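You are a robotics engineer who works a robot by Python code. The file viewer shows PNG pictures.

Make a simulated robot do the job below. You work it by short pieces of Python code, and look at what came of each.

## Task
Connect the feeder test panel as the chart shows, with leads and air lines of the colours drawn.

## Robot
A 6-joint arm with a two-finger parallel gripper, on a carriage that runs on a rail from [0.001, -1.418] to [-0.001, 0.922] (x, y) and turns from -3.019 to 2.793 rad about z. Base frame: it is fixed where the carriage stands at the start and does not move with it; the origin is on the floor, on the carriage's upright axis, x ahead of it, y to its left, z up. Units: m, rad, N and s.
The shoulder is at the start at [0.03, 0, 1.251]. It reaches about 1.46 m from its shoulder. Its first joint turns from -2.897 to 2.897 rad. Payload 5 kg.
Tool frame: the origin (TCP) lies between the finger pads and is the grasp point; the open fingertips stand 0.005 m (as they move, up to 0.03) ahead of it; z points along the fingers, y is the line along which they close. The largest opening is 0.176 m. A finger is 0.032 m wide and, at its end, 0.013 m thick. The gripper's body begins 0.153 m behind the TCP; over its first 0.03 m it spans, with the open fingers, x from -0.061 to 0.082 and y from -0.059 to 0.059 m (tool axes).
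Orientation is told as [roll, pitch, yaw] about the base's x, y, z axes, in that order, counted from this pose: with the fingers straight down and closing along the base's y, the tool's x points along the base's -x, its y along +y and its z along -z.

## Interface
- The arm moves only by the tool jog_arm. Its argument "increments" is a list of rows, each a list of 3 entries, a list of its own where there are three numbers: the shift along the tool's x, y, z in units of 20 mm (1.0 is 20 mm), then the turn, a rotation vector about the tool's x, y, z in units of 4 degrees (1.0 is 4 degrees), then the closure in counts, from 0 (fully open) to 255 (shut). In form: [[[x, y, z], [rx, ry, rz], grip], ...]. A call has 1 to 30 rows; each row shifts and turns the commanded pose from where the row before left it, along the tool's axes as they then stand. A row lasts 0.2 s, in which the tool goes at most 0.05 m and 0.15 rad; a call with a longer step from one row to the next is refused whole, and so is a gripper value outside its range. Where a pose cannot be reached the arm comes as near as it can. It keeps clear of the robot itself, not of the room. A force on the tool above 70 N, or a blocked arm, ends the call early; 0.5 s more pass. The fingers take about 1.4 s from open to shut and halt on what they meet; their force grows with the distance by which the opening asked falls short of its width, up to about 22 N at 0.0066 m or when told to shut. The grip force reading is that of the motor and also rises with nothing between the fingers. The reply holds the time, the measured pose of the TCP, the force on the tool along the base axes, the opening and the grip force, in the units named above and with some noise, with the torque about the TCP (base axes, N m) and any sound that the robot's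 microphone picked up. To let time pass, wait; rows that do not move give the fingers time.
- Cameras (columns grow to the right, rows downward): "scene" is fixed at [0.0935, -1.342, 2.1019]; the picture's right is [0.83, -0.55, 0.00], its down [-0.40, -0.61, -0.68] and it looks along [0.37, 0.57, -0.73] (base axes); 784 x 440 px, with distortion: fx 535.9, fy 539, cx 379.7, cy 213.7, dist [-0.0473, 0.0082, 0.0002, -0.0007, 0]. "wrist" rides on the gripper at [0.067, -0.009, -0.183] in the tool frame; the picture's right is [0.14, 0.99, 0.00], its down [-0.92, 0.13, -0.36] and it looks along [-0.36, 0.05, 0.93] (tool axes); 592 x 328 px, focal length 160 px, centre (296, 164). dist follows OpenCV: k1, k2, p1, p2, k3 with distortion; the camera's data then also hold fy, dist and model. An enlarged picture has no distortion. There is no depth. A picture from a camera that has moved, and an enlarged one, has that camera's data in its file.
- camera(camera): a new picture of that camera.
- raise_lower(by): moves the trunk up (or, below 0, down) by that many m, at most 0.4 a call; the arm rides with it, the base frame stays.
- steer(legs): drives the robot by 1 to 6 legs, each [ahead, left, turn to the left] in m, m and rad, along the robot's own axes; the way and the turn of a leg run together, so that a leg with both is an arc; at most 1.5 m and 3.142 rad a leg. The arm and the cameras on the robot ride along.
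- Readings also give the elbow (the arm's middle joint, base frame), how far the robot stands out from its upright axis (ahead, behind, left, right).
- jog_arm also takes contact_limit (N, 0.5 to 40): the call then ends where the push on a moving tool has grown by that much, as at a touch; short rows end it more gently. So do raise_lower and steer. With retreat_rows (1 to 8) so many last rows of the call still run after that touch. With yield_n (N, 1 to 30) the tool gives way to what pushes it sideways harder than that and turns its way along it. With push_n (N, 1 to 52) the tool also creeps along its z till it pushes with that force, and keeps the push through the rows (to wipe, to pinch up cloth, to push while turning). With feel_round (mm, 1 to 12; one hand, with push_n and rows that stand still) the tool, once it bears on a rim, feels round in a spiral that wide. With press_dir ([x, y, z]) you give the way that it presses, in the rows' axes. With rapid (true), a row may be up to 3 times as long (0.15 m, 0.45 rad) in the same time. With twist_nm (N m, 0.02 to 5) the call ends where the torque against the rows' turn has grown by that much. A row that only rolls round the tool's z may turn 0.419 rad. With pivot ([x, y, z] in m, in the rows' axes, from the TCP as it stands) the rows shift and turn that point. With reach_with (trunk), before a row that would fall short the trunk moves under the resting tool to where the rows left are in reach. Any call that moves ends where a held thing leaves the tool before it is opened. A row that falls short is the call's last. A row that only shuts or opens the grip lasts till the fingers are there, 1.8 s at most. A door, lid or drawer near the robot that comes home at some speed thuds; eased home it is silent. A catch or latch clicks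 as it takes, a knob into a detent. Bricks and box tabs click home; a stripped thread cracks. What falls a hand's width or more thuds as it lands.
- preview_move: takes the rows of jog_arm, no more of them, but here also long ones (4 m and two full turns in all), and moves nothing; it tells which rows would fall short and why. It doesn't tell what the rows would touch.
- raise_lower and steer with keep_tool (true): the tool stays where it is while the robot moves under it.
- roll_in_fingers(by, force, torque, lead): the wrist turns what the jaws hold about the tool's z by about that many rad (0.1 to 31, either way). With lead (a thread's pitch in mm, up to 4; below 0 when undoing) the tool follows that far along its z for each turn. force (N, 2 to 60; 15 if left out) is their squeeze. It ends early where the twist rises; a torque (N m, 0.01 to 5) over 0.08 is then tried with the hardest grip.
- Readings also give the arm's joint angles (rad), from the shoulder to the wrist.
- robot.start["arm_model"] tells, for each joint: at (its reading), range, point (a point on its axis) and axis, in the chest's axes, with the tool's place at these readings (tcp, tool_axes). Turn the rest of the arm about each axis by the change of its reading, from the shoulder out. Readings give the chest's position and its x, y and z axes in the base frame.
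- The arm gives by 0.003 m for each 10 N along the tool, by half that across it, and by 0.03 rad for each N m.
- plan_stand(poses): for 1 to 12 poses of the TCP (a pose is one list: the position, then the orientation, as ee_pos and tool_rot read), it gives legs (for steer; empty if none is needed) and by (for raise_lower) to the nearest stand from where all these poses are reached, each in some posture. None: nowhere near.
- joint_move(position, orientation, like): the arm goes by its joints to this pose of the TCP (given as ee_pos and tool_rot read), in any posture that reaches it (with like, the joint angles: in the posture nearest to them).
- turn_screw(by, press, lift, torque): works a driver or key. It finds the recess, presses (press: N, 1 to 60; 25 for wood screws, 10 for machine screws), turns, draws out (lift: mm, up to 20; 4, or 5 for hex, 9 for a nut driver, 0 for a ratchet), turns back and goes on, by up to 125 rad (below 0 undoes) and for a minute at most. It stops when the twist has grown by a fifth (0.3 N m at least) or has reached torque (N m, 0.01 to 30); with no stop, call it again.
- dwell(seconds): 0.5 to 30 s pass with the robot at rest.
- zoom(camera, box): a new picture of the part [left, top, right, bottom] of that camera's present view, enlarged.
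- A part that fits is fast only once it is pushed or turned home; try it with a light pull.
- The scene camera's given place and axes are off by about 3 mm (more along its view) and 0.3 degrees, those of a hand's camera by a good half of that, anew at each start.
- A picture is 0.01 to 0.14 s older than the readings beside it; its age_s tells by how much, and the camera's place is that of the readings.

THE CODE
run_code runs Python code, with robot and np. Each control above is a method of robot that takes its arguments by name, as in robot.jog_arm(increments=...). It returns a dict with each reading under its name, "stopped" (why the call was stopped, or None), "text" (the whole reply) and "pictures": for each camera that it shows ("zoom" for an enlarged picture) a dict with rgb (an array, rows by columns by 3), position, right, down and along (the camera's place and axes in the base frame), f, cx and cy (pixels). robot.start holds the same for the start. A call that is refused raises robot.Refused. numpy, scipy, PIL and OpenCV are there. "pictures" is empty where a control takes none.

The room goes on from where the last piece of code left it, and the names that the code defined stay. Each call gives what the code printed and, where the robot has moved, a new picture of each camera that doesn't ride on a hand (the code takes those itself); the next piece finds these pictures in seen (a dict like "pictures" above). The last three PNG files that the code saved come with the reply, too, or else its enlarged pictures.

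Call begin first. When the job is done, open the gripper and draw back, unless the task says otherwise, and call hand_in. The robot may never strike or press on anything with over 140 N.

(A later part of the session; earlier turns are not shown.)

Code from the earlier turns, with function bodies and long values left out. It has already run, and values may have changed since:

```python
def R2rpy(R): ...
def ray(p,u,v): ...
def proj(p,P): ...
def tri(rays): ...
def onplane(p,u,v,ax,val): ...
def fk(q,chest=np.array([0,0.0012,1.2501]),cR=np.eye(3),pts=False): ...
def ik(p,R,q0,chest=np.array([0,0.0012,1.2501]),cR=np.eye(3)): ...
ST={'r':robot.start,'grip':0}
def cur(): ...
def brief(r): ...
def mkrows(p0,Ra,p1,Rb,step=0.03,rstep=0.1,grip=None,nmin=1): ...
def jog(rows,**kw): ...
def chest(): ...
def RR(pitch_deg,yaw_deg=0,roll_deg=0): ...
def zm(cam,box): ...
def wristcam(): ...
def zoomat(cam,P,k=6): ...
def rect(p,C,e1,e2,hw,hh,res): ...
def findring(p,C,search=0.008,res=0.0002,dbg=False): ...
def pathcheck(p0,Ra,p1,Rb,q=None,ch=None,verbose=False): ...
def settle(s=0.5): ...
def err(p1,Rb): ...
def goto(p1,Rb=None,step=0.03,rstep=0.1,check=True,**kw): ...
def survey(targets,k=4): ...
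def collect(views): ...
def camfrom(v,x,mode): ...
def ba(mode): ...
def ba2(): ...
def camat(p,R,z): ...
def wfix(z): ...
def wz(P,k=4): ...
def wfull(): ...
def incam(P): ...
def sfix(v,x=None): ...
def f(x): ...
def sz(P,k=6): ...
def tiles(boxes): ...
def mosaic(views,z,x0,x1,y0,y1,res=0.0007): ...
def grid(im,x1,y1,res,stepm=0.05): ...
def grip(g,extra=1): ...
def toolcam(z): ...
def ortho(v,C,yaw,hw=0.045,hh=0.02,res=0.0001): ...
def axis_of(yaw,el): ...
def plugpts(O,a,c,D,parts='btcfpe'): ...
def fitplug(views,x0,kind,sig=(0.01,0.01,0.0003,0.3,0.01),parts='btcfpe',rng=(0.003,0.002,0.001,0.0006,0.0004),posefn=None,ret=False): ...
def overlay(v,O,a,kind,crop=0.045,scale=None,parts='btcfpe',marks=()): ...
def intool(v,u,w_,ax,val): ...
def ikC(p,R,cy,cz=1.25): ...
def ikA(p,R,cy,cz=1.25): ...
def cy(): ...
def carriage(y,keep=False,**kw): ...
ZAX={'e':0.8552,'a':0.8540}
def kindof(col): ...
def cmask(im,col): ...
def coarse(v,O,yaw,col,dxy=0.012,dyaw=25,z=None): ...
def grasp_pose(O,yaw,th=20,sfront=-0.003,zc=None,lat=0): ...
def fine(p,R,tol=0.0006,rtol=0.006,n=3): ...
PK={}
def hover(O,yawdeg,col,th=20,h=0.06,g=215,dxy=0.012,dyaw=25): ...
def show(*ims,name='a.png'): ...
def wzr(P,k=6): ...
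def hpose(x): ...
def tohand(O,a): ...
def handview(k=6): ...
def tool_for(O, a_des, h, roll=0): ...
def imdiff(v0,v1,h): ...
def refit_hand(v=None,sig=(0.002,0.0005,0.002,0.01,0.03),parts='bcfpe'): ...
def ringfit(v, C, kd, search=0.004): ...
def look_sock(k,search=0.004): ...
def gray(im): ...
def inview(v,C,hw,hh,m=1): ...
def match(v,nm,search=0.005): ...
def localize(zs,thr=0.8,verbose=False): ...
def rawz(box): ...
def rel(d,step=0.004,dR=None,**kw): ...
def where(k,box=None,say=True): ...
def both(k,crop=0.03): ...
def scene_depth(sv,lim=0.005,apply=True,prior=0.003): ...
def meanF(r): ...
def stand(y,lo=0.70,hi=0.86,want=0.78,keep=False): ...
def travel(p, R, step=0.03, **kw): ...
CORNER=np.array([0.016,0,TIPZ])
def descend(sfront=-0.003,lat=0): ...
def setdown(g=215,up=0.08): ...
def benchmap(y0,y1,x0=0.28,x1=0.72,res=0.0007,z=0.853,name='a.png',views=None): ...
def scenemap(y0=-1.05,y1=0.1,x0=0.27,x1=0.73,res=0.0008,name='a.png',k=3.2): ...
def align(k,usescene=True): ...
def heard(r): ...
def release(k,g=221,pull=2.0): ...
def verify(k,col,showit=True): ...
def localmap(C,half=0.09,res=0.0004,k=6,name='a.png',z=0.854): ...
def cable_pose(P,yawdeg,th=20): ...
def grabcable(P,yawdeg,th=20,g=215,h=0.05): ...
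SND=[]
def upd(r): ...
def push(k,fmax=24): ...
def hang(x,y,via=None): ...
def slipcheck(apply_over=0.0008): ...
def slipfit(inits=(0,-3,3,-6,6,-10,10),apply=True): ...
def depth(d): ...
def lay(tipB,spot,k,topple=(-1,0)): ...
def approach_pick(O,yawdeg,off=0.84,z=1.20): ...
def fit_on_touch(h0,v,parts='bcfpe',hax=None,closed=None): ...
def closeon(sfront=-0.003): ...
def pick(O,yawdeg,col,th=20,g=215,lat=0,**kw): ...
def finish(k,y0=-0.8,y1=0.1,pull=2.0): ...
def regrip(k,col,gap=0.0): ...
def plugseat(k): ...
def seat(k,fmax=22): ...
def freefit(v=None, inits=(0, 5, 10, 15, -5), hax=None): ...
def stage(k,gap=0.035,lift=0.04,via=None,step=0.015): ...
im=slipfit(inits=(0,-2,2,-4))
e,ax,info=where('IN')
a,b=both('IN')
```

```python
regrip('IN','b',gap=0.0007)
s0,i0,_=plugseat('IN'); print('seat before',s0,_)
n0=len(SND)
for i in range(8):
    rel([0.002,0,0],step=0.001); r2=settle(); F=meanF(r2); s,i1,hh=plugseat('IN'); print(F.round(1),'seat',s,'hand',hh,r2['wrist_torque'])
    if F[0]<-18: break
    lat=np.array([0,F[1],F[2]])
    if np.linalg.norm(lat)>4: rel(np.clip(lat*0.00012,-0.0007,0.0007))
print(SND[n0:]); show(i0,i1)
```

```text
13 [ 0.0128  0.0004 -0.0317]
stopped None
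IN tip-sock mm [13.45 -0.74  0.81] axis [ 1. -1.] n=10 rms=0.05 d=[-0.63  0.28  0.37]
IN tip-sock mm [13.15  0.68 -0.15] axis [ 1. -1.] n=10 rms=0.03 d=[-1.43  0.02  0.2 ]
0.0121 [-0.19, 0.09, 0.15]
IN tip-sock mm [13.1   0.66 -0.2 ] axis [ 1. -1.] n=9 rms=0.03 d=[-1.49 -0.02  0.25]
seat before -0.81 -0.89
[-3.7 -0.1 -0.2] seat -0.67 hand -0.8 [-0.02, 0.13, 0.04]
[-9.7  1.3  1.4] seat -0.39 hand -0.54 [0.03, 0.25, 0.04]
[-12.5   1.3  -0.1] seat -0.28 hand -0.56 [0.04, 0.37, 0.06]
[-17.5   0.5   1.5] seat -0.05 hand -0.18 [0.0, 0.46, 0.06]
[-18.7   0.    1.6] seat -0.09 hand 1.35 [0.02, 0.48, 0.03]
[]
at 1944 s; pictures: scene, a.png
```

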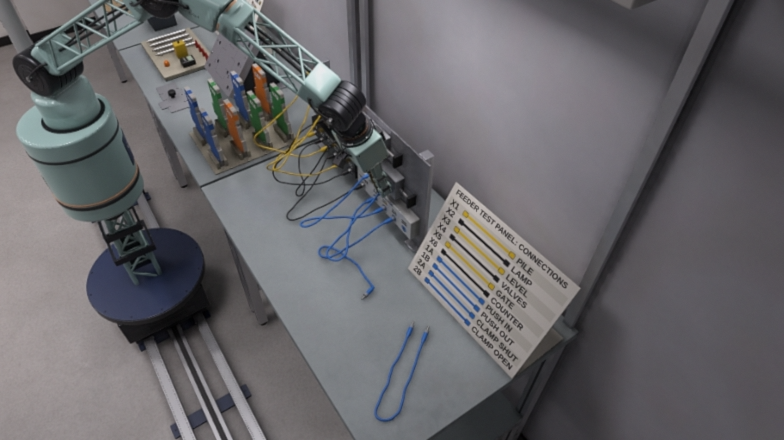

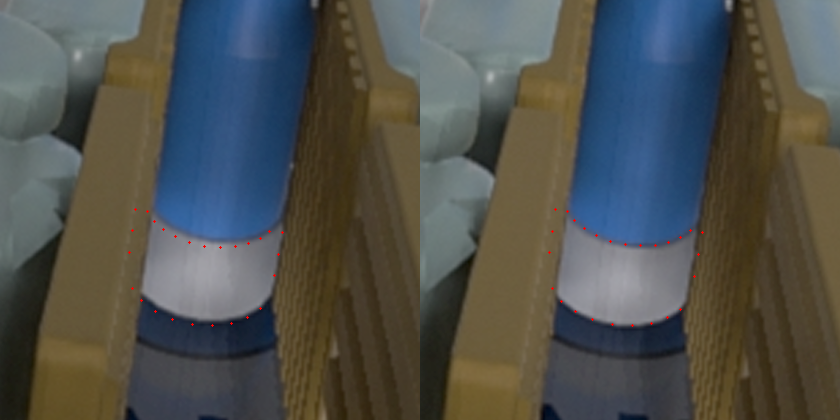

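```python
print(release('IN',pull=2.0))
p,R=cur(); goto([0.56,p[1],1.28],RR(20))
localmap([0.54,-0.58],half=0.09,res=0.0003,k=6,name='m.png')
```

```text
IN tip-sock mm [15.23  0.32  0.04] axis [1. 4.] n=9 rms=0.04 d=[-0.18  0.08 -1.42]
pull test [-4.7, 0.9, 5.9]
IN seat mm [-0.3  0.1 -0. ] [-0.3 -0.1] {'rms': 0.078541863127318, 'n': 35, 'N': 35} 14
True
at 1955 s; pictures: scene, a.png, m.png
```

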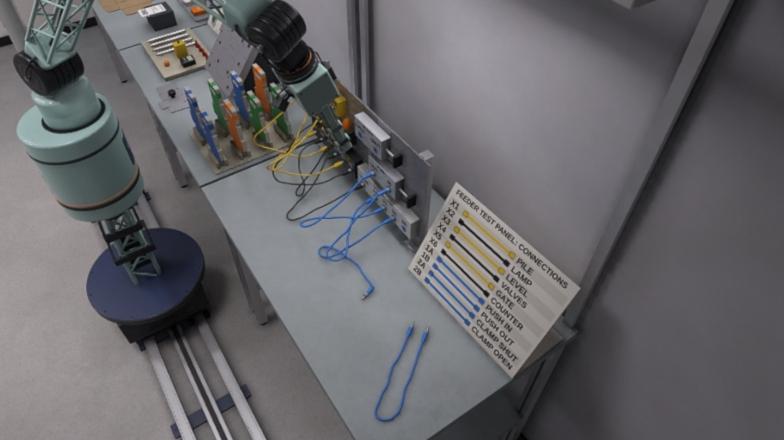

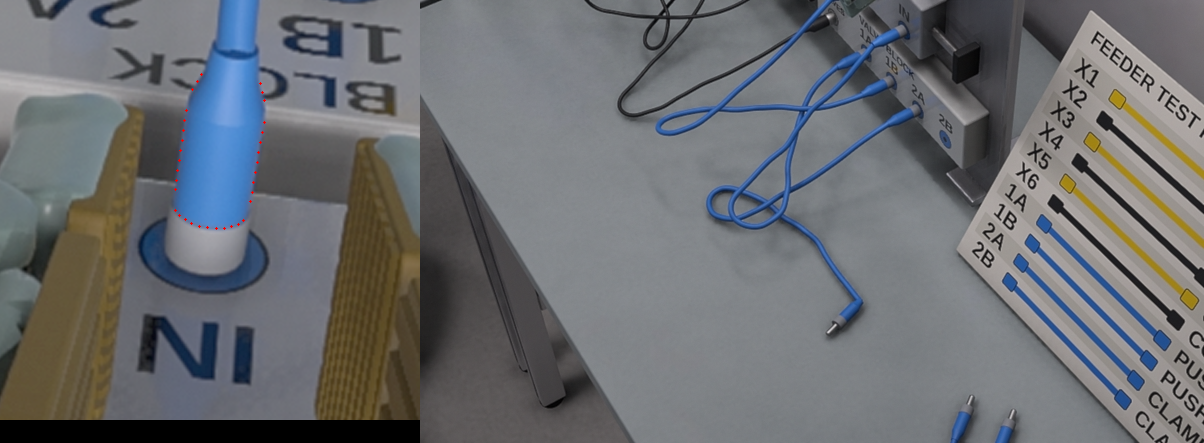

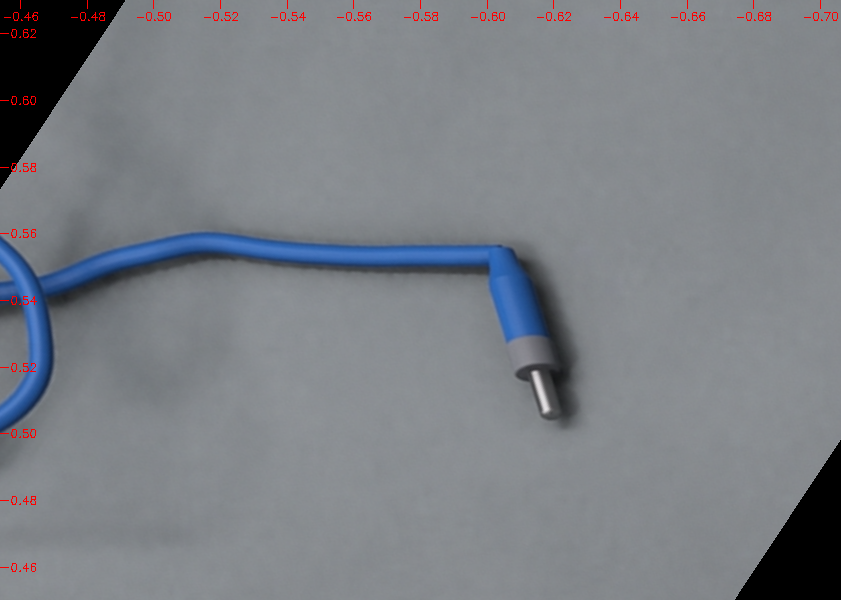

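```python
approach_pick((0.545,-0.607),17,off=0.84,z=1.22)
gp,gR=cable_pose(np.array([0.535,-0.610]),17,20); print(gp)
goto(gp+[0,0,0.07],gR); settle()
v=wz(np.array([0.535,-0.610,0.854]),4.5)
x,sc=coarse(v,np.array([0.519,-0.615,ZAX[kindof('b')]]),np.radians(-163),'b',0.012,25); x,q=fitplug([v],x,kindof('b')); print(x[:3],np.degrees(x[3:]),sc,q)
show(overlay(v,x[:3],axis_of(*x[3:]),kindof('b')),wfull()['rgb'])
```

```text
stand 0.84 [1.157, 0.827, 0.0, 1.194, 0.387, 1.112, -1.632]
[ 0.538  -0.6091  0.8829]
[ 0.5186 -0.6162  0.8539] [-162.4437    0.1387] 0.85345316 {'rms': 0.08446395480260796, 'n': 61, 'N': 62}
at 1961 s; pictures: scene, a.png
```

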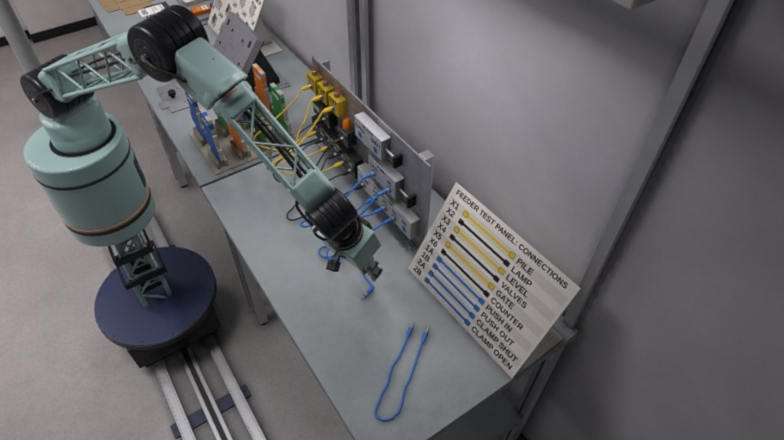

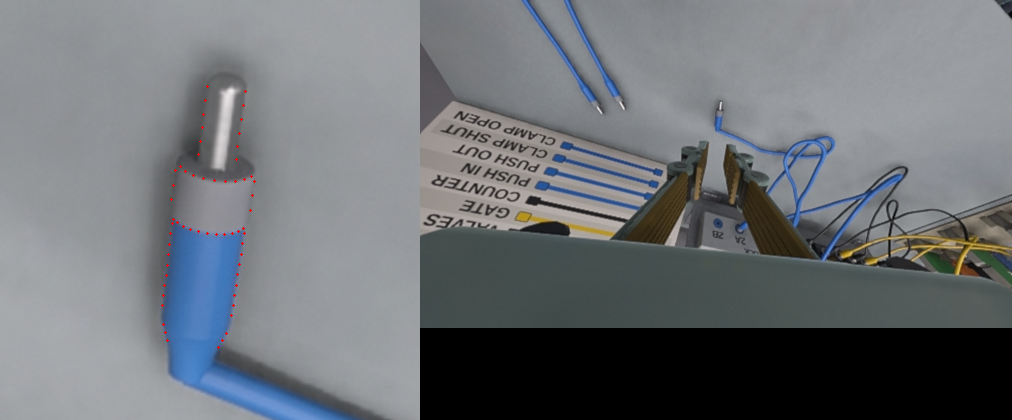

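```python
yg=np.degrees(x[3])+180; a=axis_of(np.radians(yg),0)
im=grabcable(x[:3]+a*0.002,yg)
if ST['r']['gripper_width']>0.009:
    rel([0,0,0.012],step=0.004)
    gp,gR=cable_pose(np.array([0.42,-0.665]),72,20)
    goto(gp+[0,0,0.012],gR,step=0.006); r=settle(); brief(r)
    setdown(up=0.12)
    p,R=cur(); goto([p[0],p[1],1.2],RR(20,30))
show(im,name='a.png'); scenemap(y0=-1.05,y1=-0.1,res=0.0008,name='m.png')
```

```text
touch True [-1.4 -0.7 -0.3]
closed 0.0119 21.3
t=1974.7 p=[0.4205, -0.6601, 0.8955] rot=[-0.003, -0.35, 1.252] F=[0.5, -0.3, -0.2] T=[-0.02, 0.0, -0.01] w=0.0119 gf=21.5 stop=None ['mean force: [-0.07, 0.05, -0.26]']
set down True [ 0.4222 -0.6603  0.8838]
at 1984 s; pictures: scene, a.png, m.png
```

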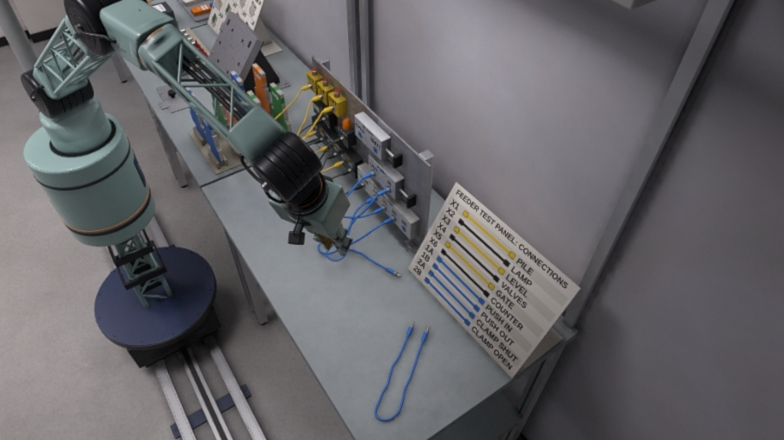

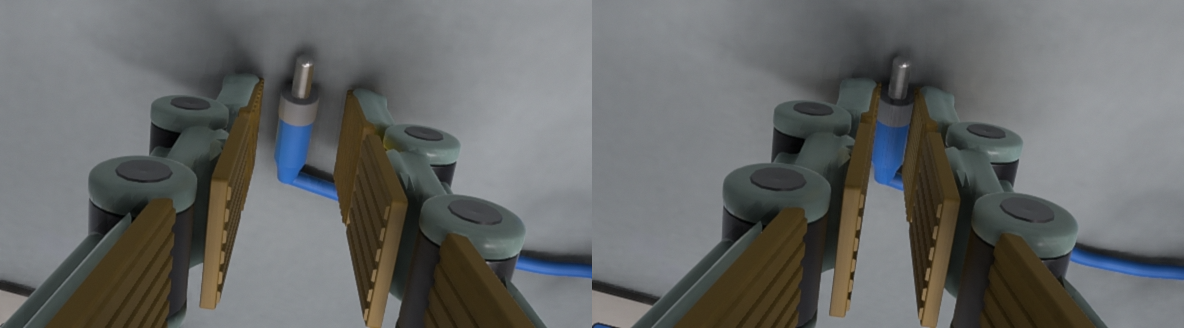

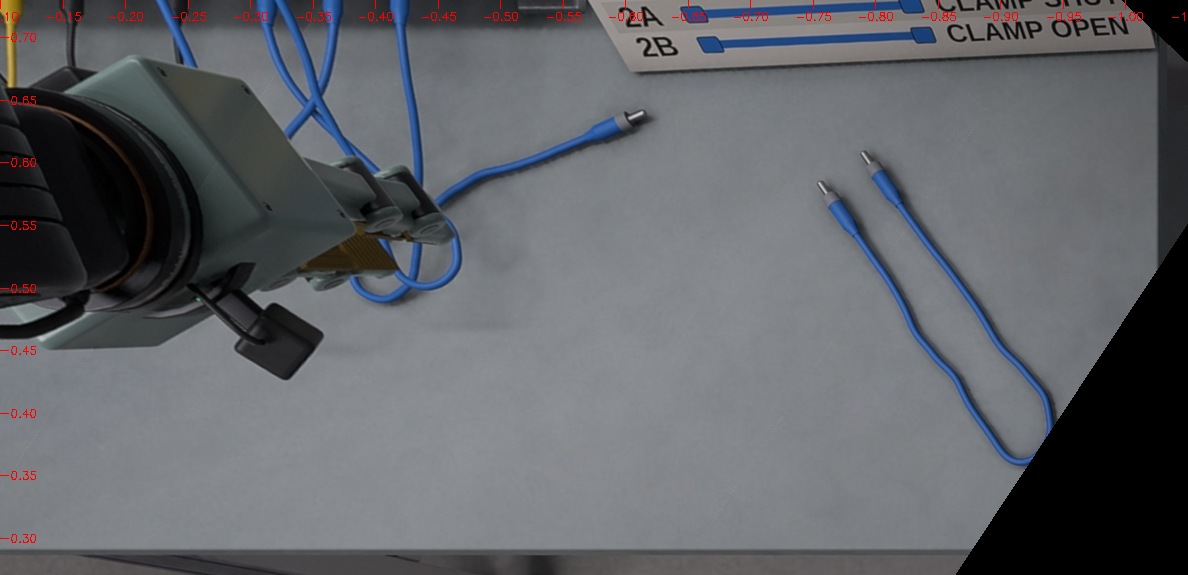

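```python
gp,gR=cable_pose(np.array([0.623,-0.574]),-70,4); print(gp)
goto([0.55,-0.62,1.2],RR(10,-60)); goto([gp[0]-0.01,gp[1]-0.02,1.02],gR); settle()
v=wz(np.array([0.63,-0.592,0.854]),5)
x,sc=coarse(v,np.array([0.634,-0.603,ZAX[kindof('b')]]),np.radians(-70),'b',0.012,25); x,q=fitplug([v],x,kindof('b')); print(x[:3],np.degrees(x[3:]),sc,q,ST['r']['joint angles'])
show(overlay(v,x[:3],axis_of(*x[3:]),kindof('b')),wfull()['rgb'])
```

```text
[ 0.6271 -0.5852  0.8802]
[ 0.6355 -0.606   0.8539] [-67.9409   0.0396] 0.9809398 {'rms': 0.10732677277790136, 'n': 68, 'N': 69} [0.942, 1.0, 0.0, 1.126, -0.021, 0.949, 0.283]
at 1990 s; pictures: scene, a.png
```

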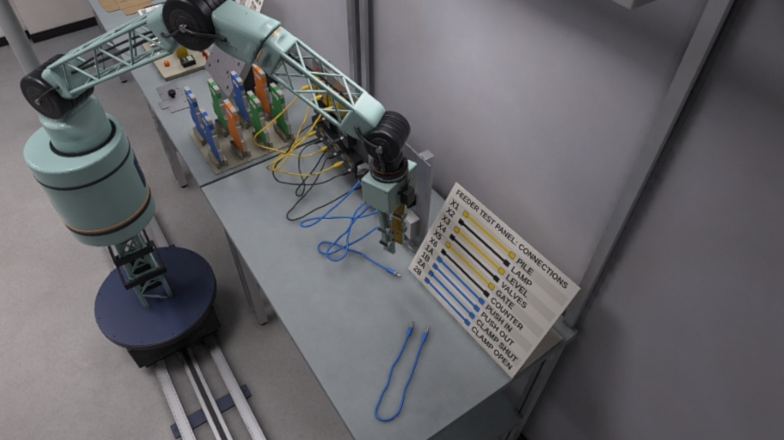

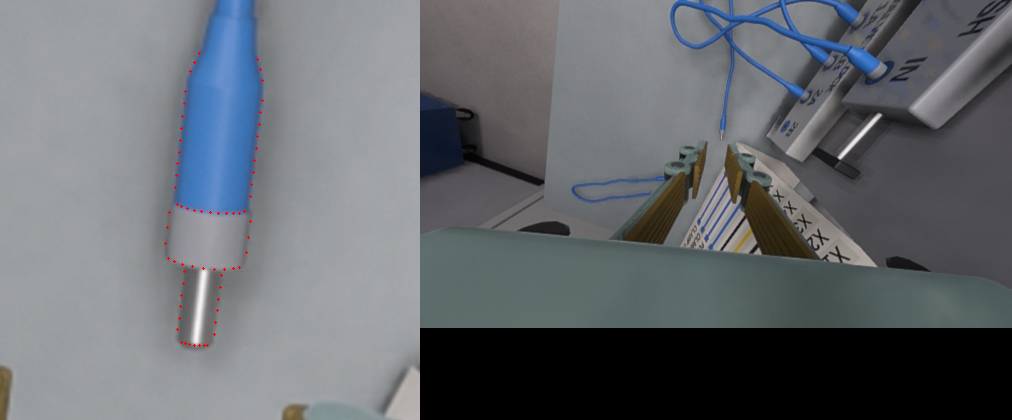

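```python
yg=np.degrees(x[3]); a=axis_of(x[3],0)
im=grabcable(x[:3]-a*0.029,yg,th=4)
if ST['r']['gripper_width']>0.009:
    rel([0,0,0.008],step=0.004)
    a2=axis_of(np.radians(-25),0)
    gp,gR=cable_pose(np.array([0.572,-0.598])+a2[:2]*0.008,-25,4)
    goto(gp+[0,0,0.008],gR,step=0.005); r=settle(1.0); brief(r)
    setdown(up=0.10)
    p,R=cur(); goto([0.56,-0.60,1.0],RR(20,-25)); settle()
show(im,wz(np.array([0.59,-0.605,0.854]),2.5)['rgb'],name='a.png')
```

```text
touch True [ 0.8 -0.9  0.4]
closed 0.0119 21.6
t=2002.6 p=[0.5882, -0.6073, 0.8886] rot=[0.001, -0.068, -0.434] F=[-0.2, 0.1, -0.3] T=[-0.03, -0.02, -0.04] w=0.0119 gf=21.4 stop=None ['mean force: [0.22, -0.12, -0.01]']
set down True [ 0.5897 -0.6067  0.8799]
at 2010 s; pictures: scene, a.png
```

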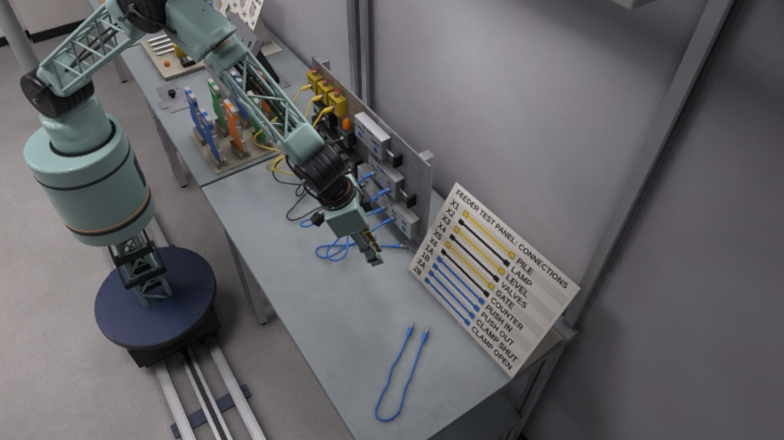

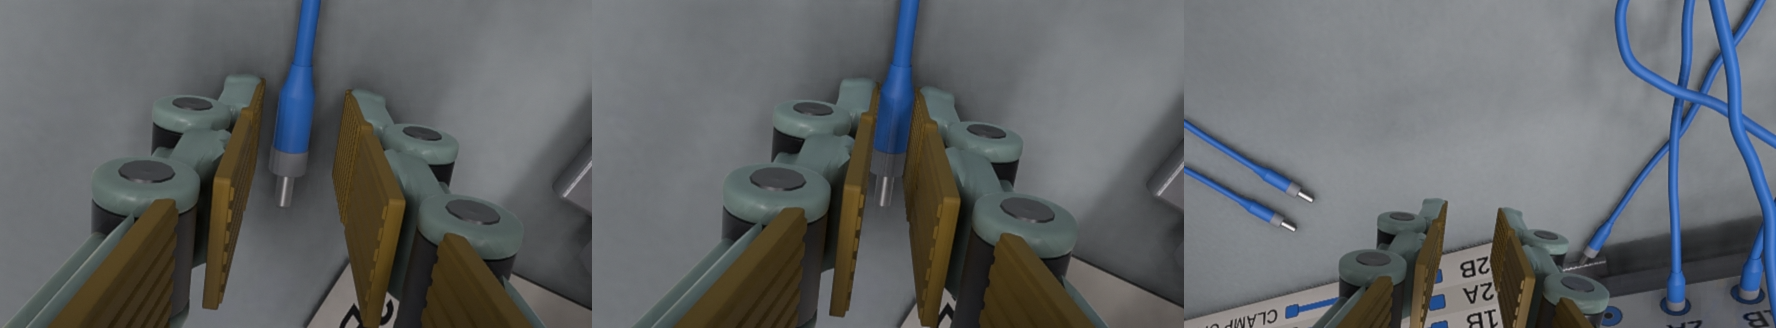

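```python
goto([0.52,-0.56,1.22],RR(20,0)); settle(1.0)
w=wfix(zm('wrist',[210,20,430,142]))
localmap([0.62,-0.50],half=0.14,res=0.0004,k=5,name='m.png'); show(w['rgb'],sz([0.62,-0.50,0.88],5)['rgb'])
```

```text
at 2013 s; pictures: scene, m.png, a.png
```

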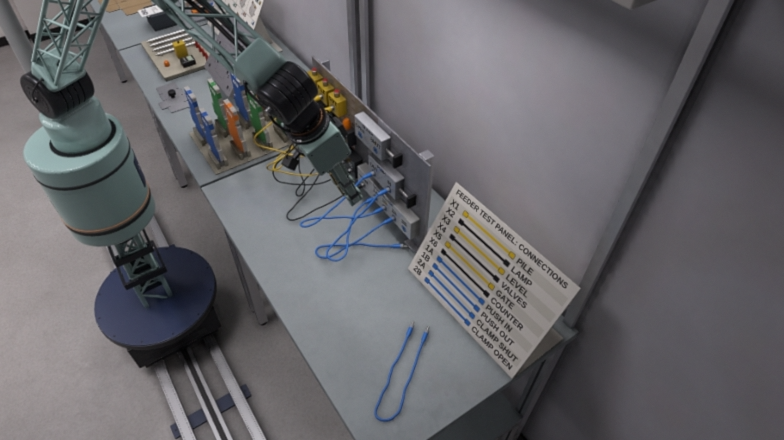

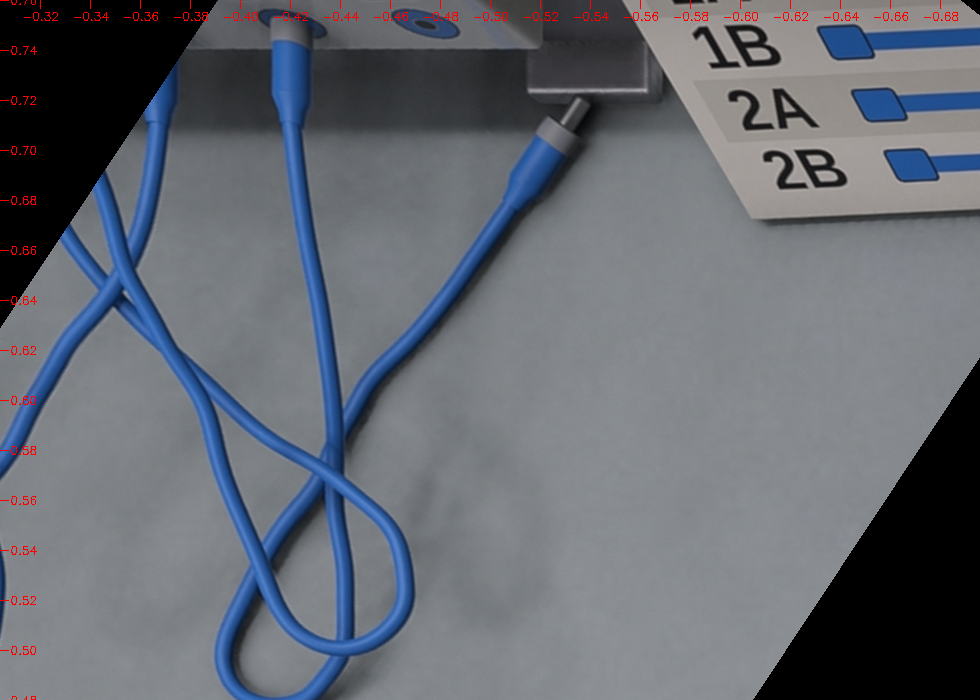

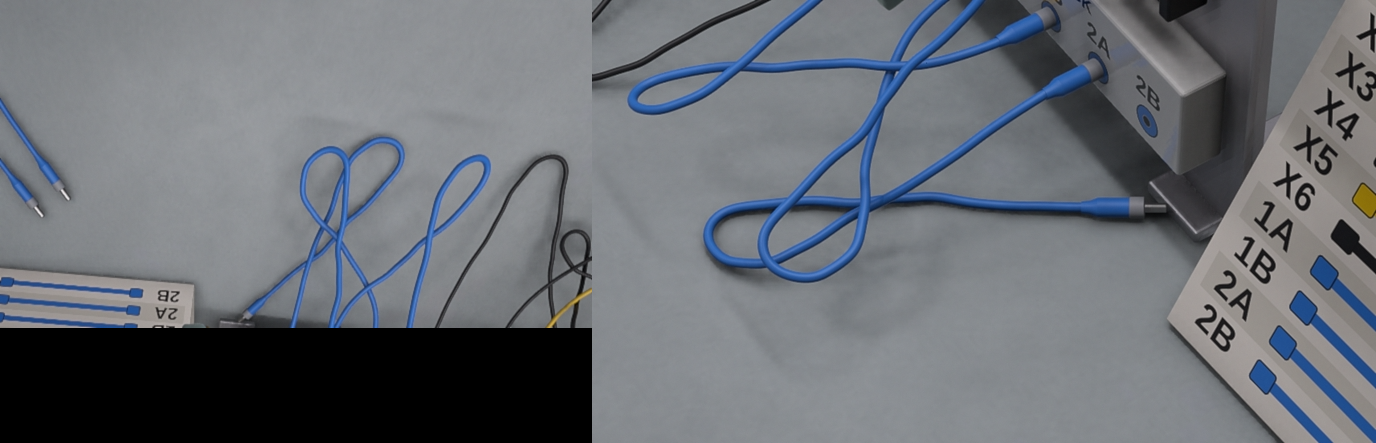

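```python
carriage(-0.53+0.86,keep=True)
gp,gR=cable_pose(np.array([0.694,-0.520]),5,45); print(gp)
goto([0.56,-0.61,1.10],RR(35,5)); goto([0.60,-0.59,0.97],gR,step=0.015); r=settle(); print(r['joint angles'],r['mean force'])
v=wz(np.array([0.70,-0.524,0.854]),5)
x,sc=coarse(v,np.array([0.709,-0.530,ZAX[kindof('b')]]),np.radians(-35),'b',0.012,25); x,q=fitplug([v],x,kindof('b')); print(x[:3],np.degrees(x[3:]),sc,q)
show(overlay(v,x[:3],axis_of(*x[3:]),kindof('b')),wfull()['rgb'])
```

```text
[ 0.6829 -0.521   0.882 ]
[1.223, 1.155, 0.0, 1.117, 1.014, 0.942, -1.981] [-0.25, 0.08, 0.02]
[ 0.7119 -0.5306  0.8541] [-33.4591   0.7642] 0.7926874 {'rms': 0.10487677123780702, 'n': 66, 'N': 69}
at 2021 s; pictures: scene, a.png
```

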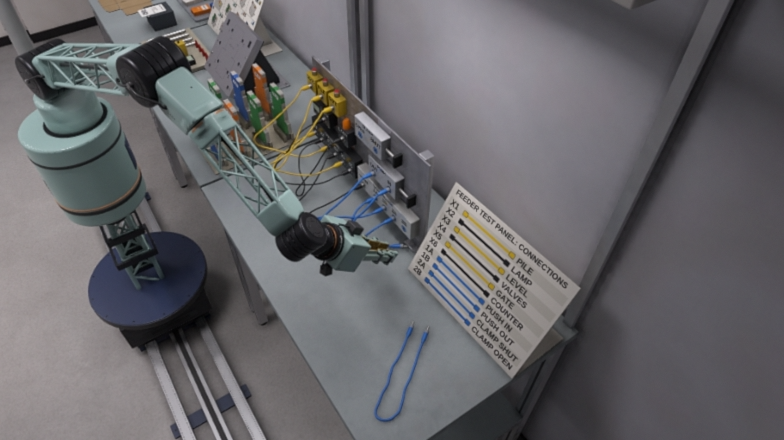

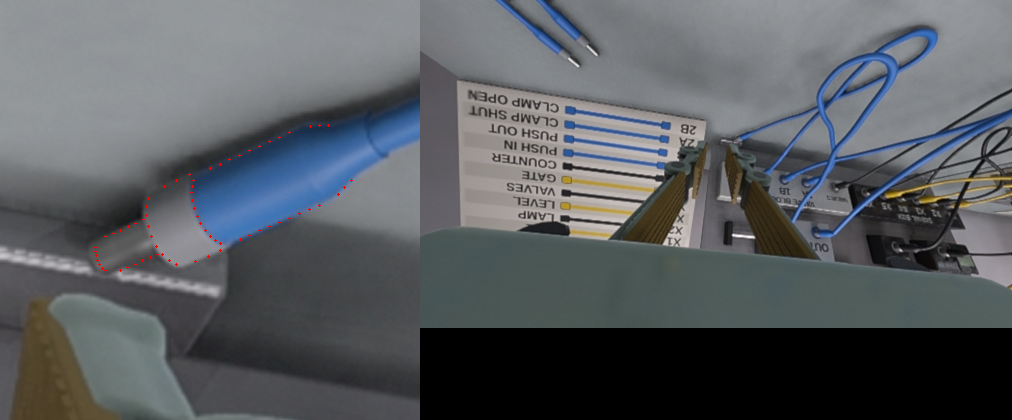

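```python
gp,gR=cable_pose(np.array([0.695,-0.520]),0,45); zt=gR[:,2]
grip(205); print(ST['r']['gripper_width'])
pre=gp-zt*0.045+[0,0,0.002]
goto([pre[0]-0.02,-0.575,pre[2]],gR,step=0.01); settle()
r=goto([pre[0]-0.01,pre[1],pre[2]],gR,step=0.005,contact_limit=4); r=settle(); brief(r)
r=goto(pre,gR,step=0.005,contact_limit=4); r=settle(); brief(r)
show(wfix(zm('wrist',[200,90,410,206]))['rgb'],sz([0.68,-0.51,0.90],6)['rgb'])
```

```text
0.0339
t=2026.9 p=[0.642, -0.5194, 0.9166] rot=[-0.002, -0.785, 0.001] F=[0.0, 0.4, -0.6] T=[0.0, -0.01, 0.03] w=0.0339 gf=0.1 stop=None ['mean force: [-0.03, -0.26, 0.2]']
t=2028.5 p=[0.6519, -0.52, 0.9172] rot=[-0.003, -0.785, 0.001] F=[0.1, -0.7, 0.3] T=[0.01, -0.04, 0.01] w=0.0339 gf=0.2 stop=None ['mean force: [-0.58, -0.55, -0.24]']
at 2028 s; pictures: scene, a.png
```

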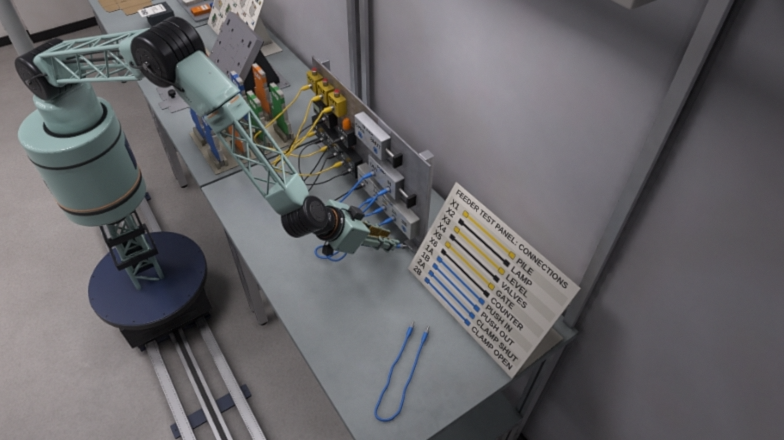

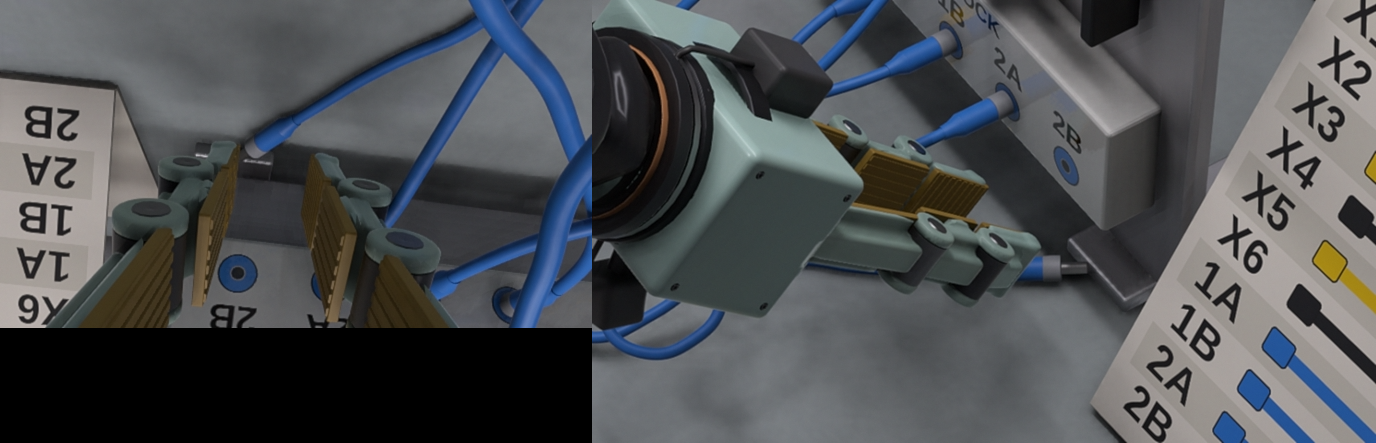

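```python
r=goto(gp+[0,0,0.006],gR,step=0.004,contact_limit=3); r2=settle(); print(r['stopped']); brief(r2)
if not r['stopped']:
    r=rel([0,0,-0.012],step=0.0015,contact_limit=2.5); r2=settle(); print('touch',bool(r['stopped']),(err(gp,gR)[0]*1000).round(1),r2['mean force'])
show(handview(4)['rgb'],sz([0.68,-0.51,0.90],6)['rgb'])
```

```text
None
t=2031.8 p=[0.6838, -0.519, 0.8862] rot=[0.004, -0.785, 0.001] F=[-1.0, -1.1, 1.0] T=[0.09, -0.02, 0.05] w=0.0339 gf=0.0 stop=None ['mean force: [-0.57, -1.48, 0.06]']
touch True [-0.6 -0.1  0.3] [-0.32, -0.45, 0.56]
at 2034 s; pictures: scene, a.png
```

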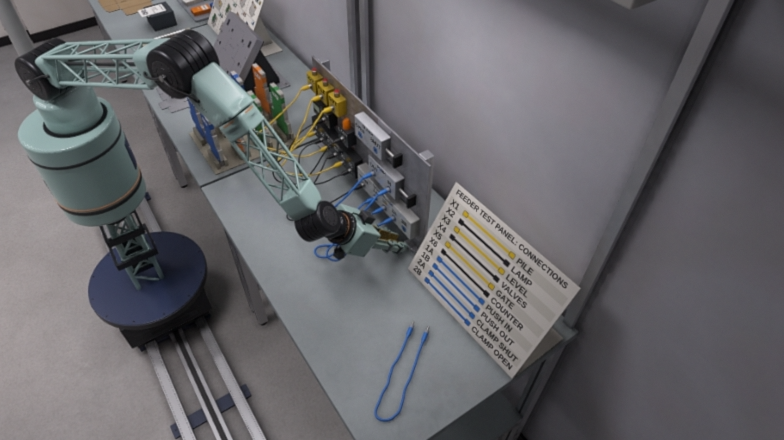

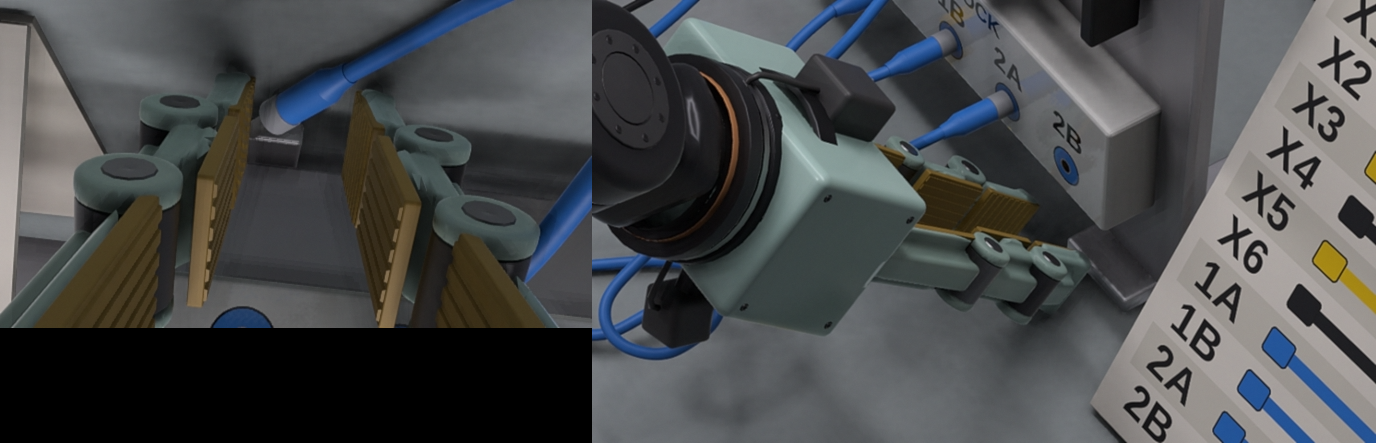

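```python
r=grip(226,extra=1); v0=handview(4); print(r['gripper_width'])
r=grip(255,extra=2); r=settle(); brief(r); v1=handview(4)
show(v0['rgb'],v1['rgb'])
```

```text
0.0203
t=2036.7 p=[0.6823, -0.5215, 0.8834] rot=[0.002, -0.783, -0.002] F=[-3.3, 0.2, 3.6] T=[0.01, 0.1, 0.0] w=0.012 gf=21.6 stop=None ['mean force: [-3.68, 0.28, 4.25]']
at 2037 s; pictures: scene, a.png
```

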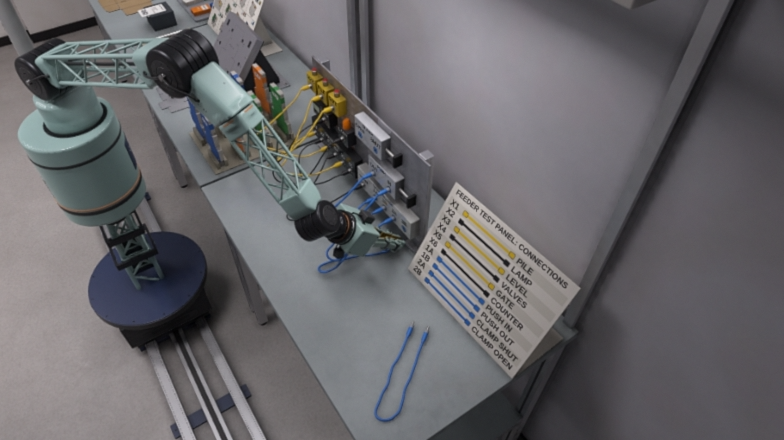

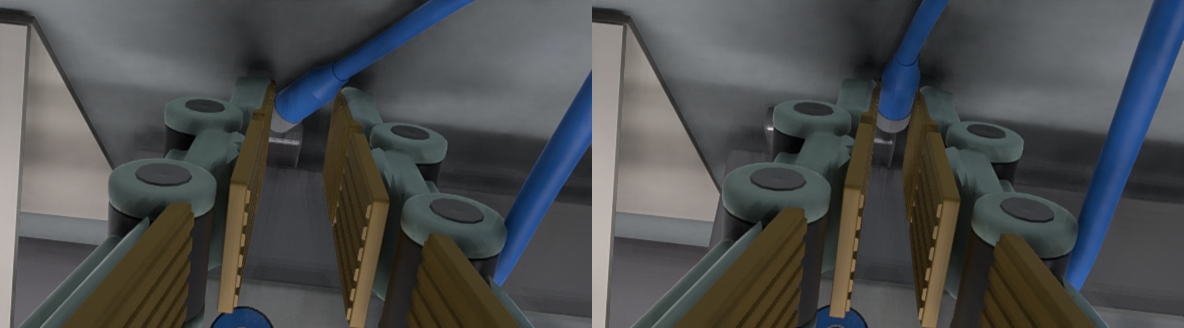

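```python
r=rel([-0.02,-0.003,0.006],step=0.003,contact_limit=6); r=settle(); brief(r)
r=rel([-0.04,-0.03,0.002],step=0.005,contact_limit=5); print(r['stopped'])
gp,gR=cable_pose(np.array([0.585,-0.615]),-20,45)
goto(gp+[0,0,0.008],gR,step=0.005); r=settle(1.0); brief(r)
show(handview(3)['rgb'],sz([0.55,-0.53,0.88],4)['rgb'])
```

```text
t=2039.2 p=[0.6646, -0.5225, 0.8871] rot=[0.001, -0.786, -0.002] F=[0.6, 1.1, -0.1] T=[0.02, -0.01, -0.02] w=0.012 gf=21.9 stop=None ['mean force: [0.43, 0.3, -0.67]']
None
t=2046.4 p=[0.5755, -0.6098, 0.8903] rot=[0.004, -0.786, -0.35] F=[0.2, -0.1, -0.4] T=[0.02, -0.01, -0.03] w=0.012 gf=21.1 stop=None ['mean force: [0.22, 0.0, -0.13]']
at 2046 s; pictures: scene, a.png
```

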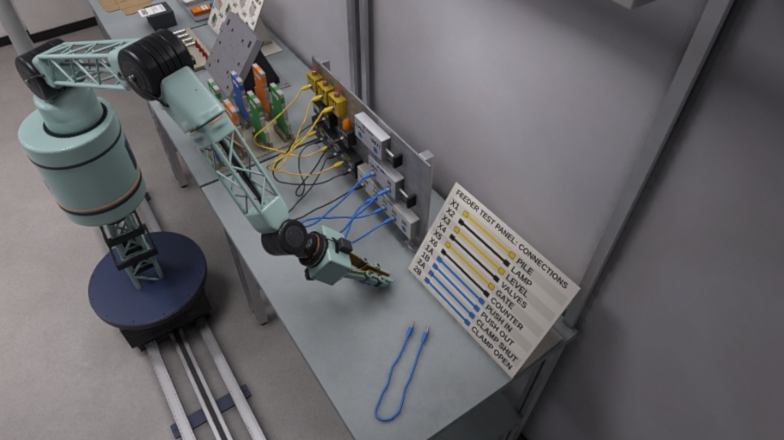

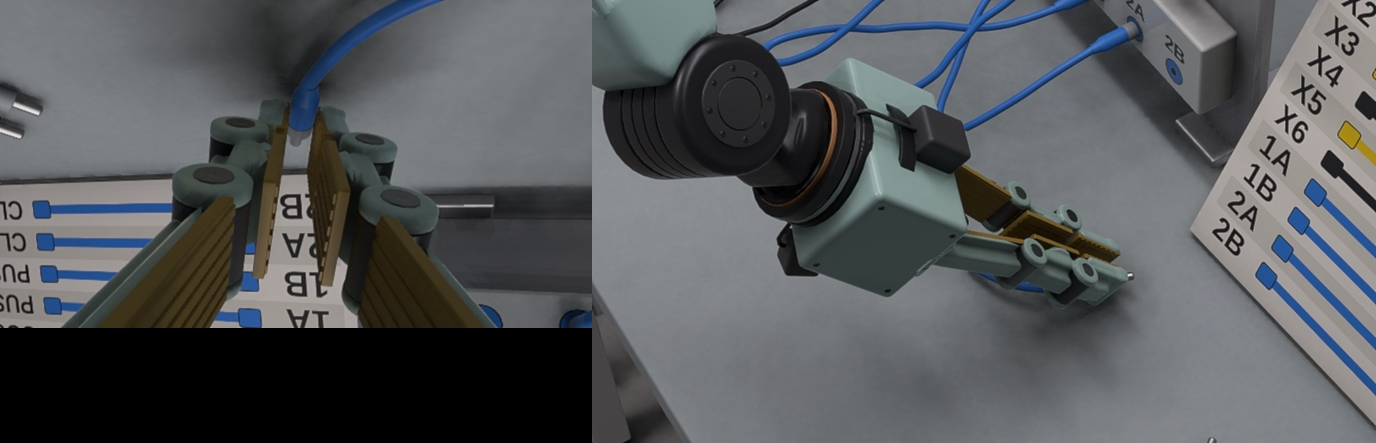

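```python
print(CORNER)
r=rel([0,0,-0.016],step=0.0015,contact_limit=2.5); r2=settle(); p,R=cur(); c0=p+R@CORNER; print('touch',bool(r['stopped']),c0,r2['mean force'])
r=grip(238,extra=2); print(r['gripper_width'],r['gripper_force']); v0=handview(4)
c0=c0+[0,0,0.0005]
for th in (38,31,25,20):
    Rn=RR(th,-20); goto(c0-Rn@CORNER,Rn,step=0.003); r=settle(0.4); print(th,r['mean force'],r['gripper_width'],(cur()[0]+cur()[1]@CORNER).round(4))
v1=handview(4); show(v0['rgb'],v1['rgb'])
```

```text
[0.016 0.    0.029]
touch True [ 0.5833 -0.6136  0.8505] [0.22, -0.64, 0.15]
0.0156 5.1
Traceback (most recent call last):
  File "code142", line 6, in <module>
    Rn=RR(th,-20); goto(c0-Rn@CORNER,Rn,step=0.003); r=settle(0.4); print(th,r['mean force'],r['gripper_width'],(cur()[0]+cur()[1]@CORNER).round(4))
                                                       ~~~~~~^^^^^
  File "code12", line 17, in settle
    def settle(s=0.5): return upd(robot.dwell(seconds=s))
                                  ~~~~~~~~~~~^^^^^^^^^^^
Refused: 0.4 is not a number from 0.5 to 30
at 2051 s; pictures: scene, 2447_zoom.png
```

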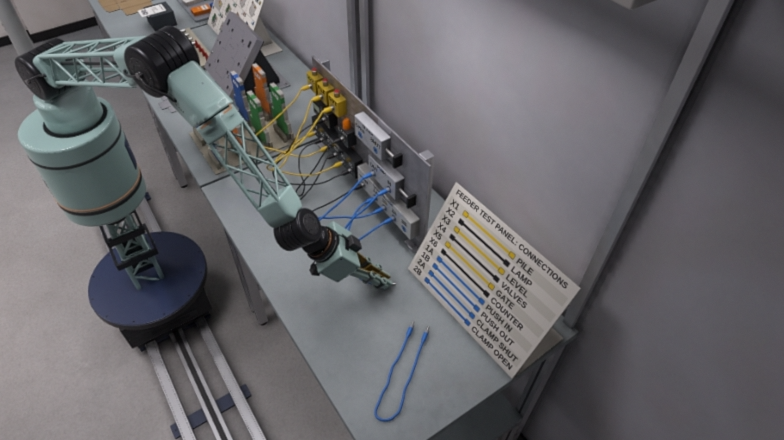

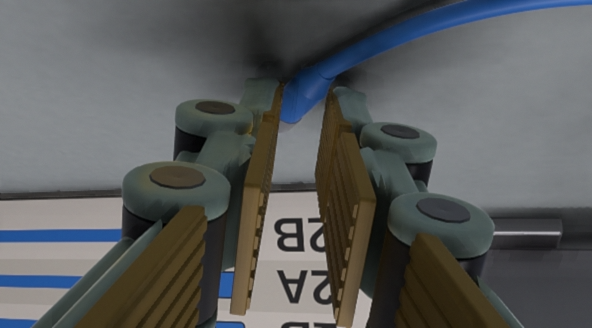

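```python
r=settle(); brief(r)
show(handview(4)['rgb'],sz([0.57,-0.58,0.87],6)['rgb'])
```

```text
t=2051.8 p=[0.5778, -0.611, 0.8827] rot=[0.003, -0.662, -0.347] F=[-0.9, 1.0, 4.4] T=[0.03, 0.0, -0.04] w=0.0136 gf=4.8 stop=None ['mean force: [-1.38, 0.96, 3.96]']
at 2052 s; pictures: scene, a.png
```

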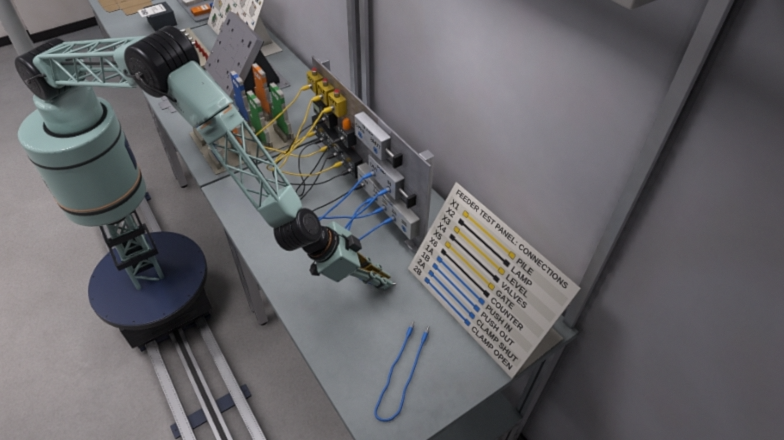

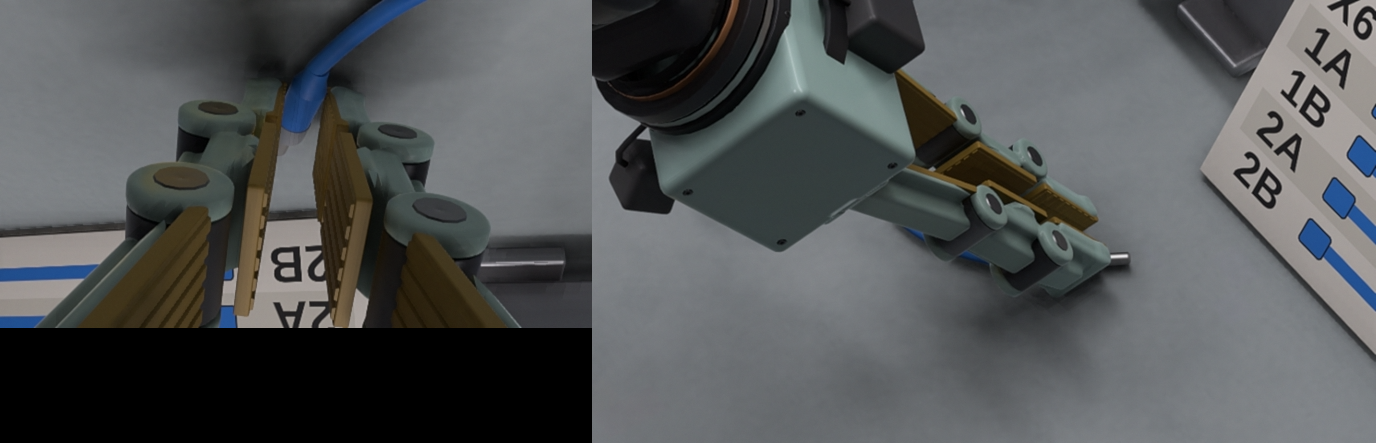

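```python
for th,yw in ((34,-28),(29,-35),(24,-40),(20,-45)):
    Rn=RR(th,yw); goto(c0-Rn@CORNER,Rn,step=0.003); r=settle(); print(th,r['mean force'],r['gripper_width'],(cur()[0]+cur()[1]@CORNER).round(4))
    if np.linalg.norm(r['mean force'])>10: break
show(handview(4)['rgb'],sz([0.57,-0.56,0.87],5)['rgb'])
```

```text
t=2053.4 p=[0.5808, -0.6127, 0.8855] rot=[-0.007, -0.589, -0.489] F=[0.2, -0.4, 2.2] T=[-0.03, -0.03, -0.06] w=0.0131 gf=2.4 stop=stopped in row 2: the held thing left the tool; the commanded pose is now the measured one ["joints allow a turn about the tool's z of: [4.538, -1.396]", 'stopped in row 2: the held thing left the tool; the commanded pose is now the measured one']
Traceback (most recent call last):
  File "code144", line 2, in <module>
    Rn=RR(th,yw); goto(c0-Rn@CORNER,Rn,step=0.003); r=settle(); print(th,r['mean force'],r['gripper_width'],(cur()[0]+cur()[1]@CORNER).round(4))
                  ~~~~^^^^^^^^^^^^^^^^^^^^^^^^^^^^
  File "code12", line 26, in goto
    if r['stopped'] and 'contact_limit' not in kw: brief(r); raise RuntimeError('stopped '+str(r['stopped']))
                                                             ^^^^^^^^^^^^^^^^^^^^^^^^^^^^^^^^^^^^^^^^^^^^^^^^
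RuntimeError: stopped stopped in row 2: the held thing left the tool; the commanded pose is now the measured one
at 2053 s; pictures: scene
```

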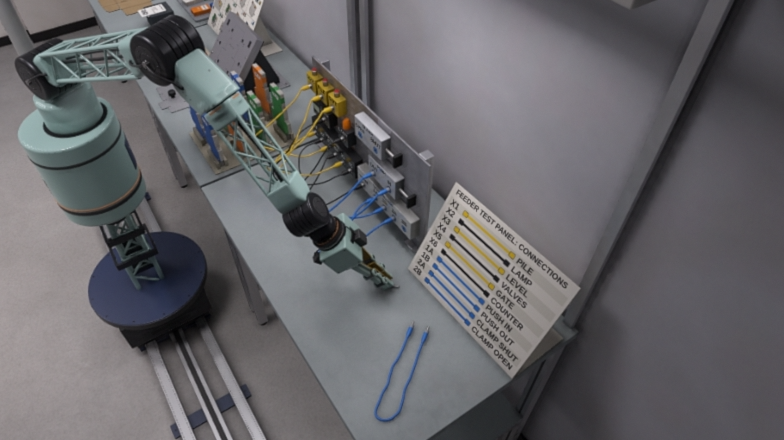

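```python
r=settle(); brief(r)
show(handview(4)['rgb'],sz([0.57,-0.58,0.87],6)['rgb'])
```

```text
t=2053.9 p=[0.5808, -0.6127, 0.8855] rot=[-0.007, -0.589, -0.489] F=[-0.3, 0.0, 2.0] T=[0.01, -0.03, 0.04] w=0.0131 gf=3.0 stop=None ['mean force: [0.28, 0.3, 1.82]']
at 2054 s; pictures: scene, a.png
```

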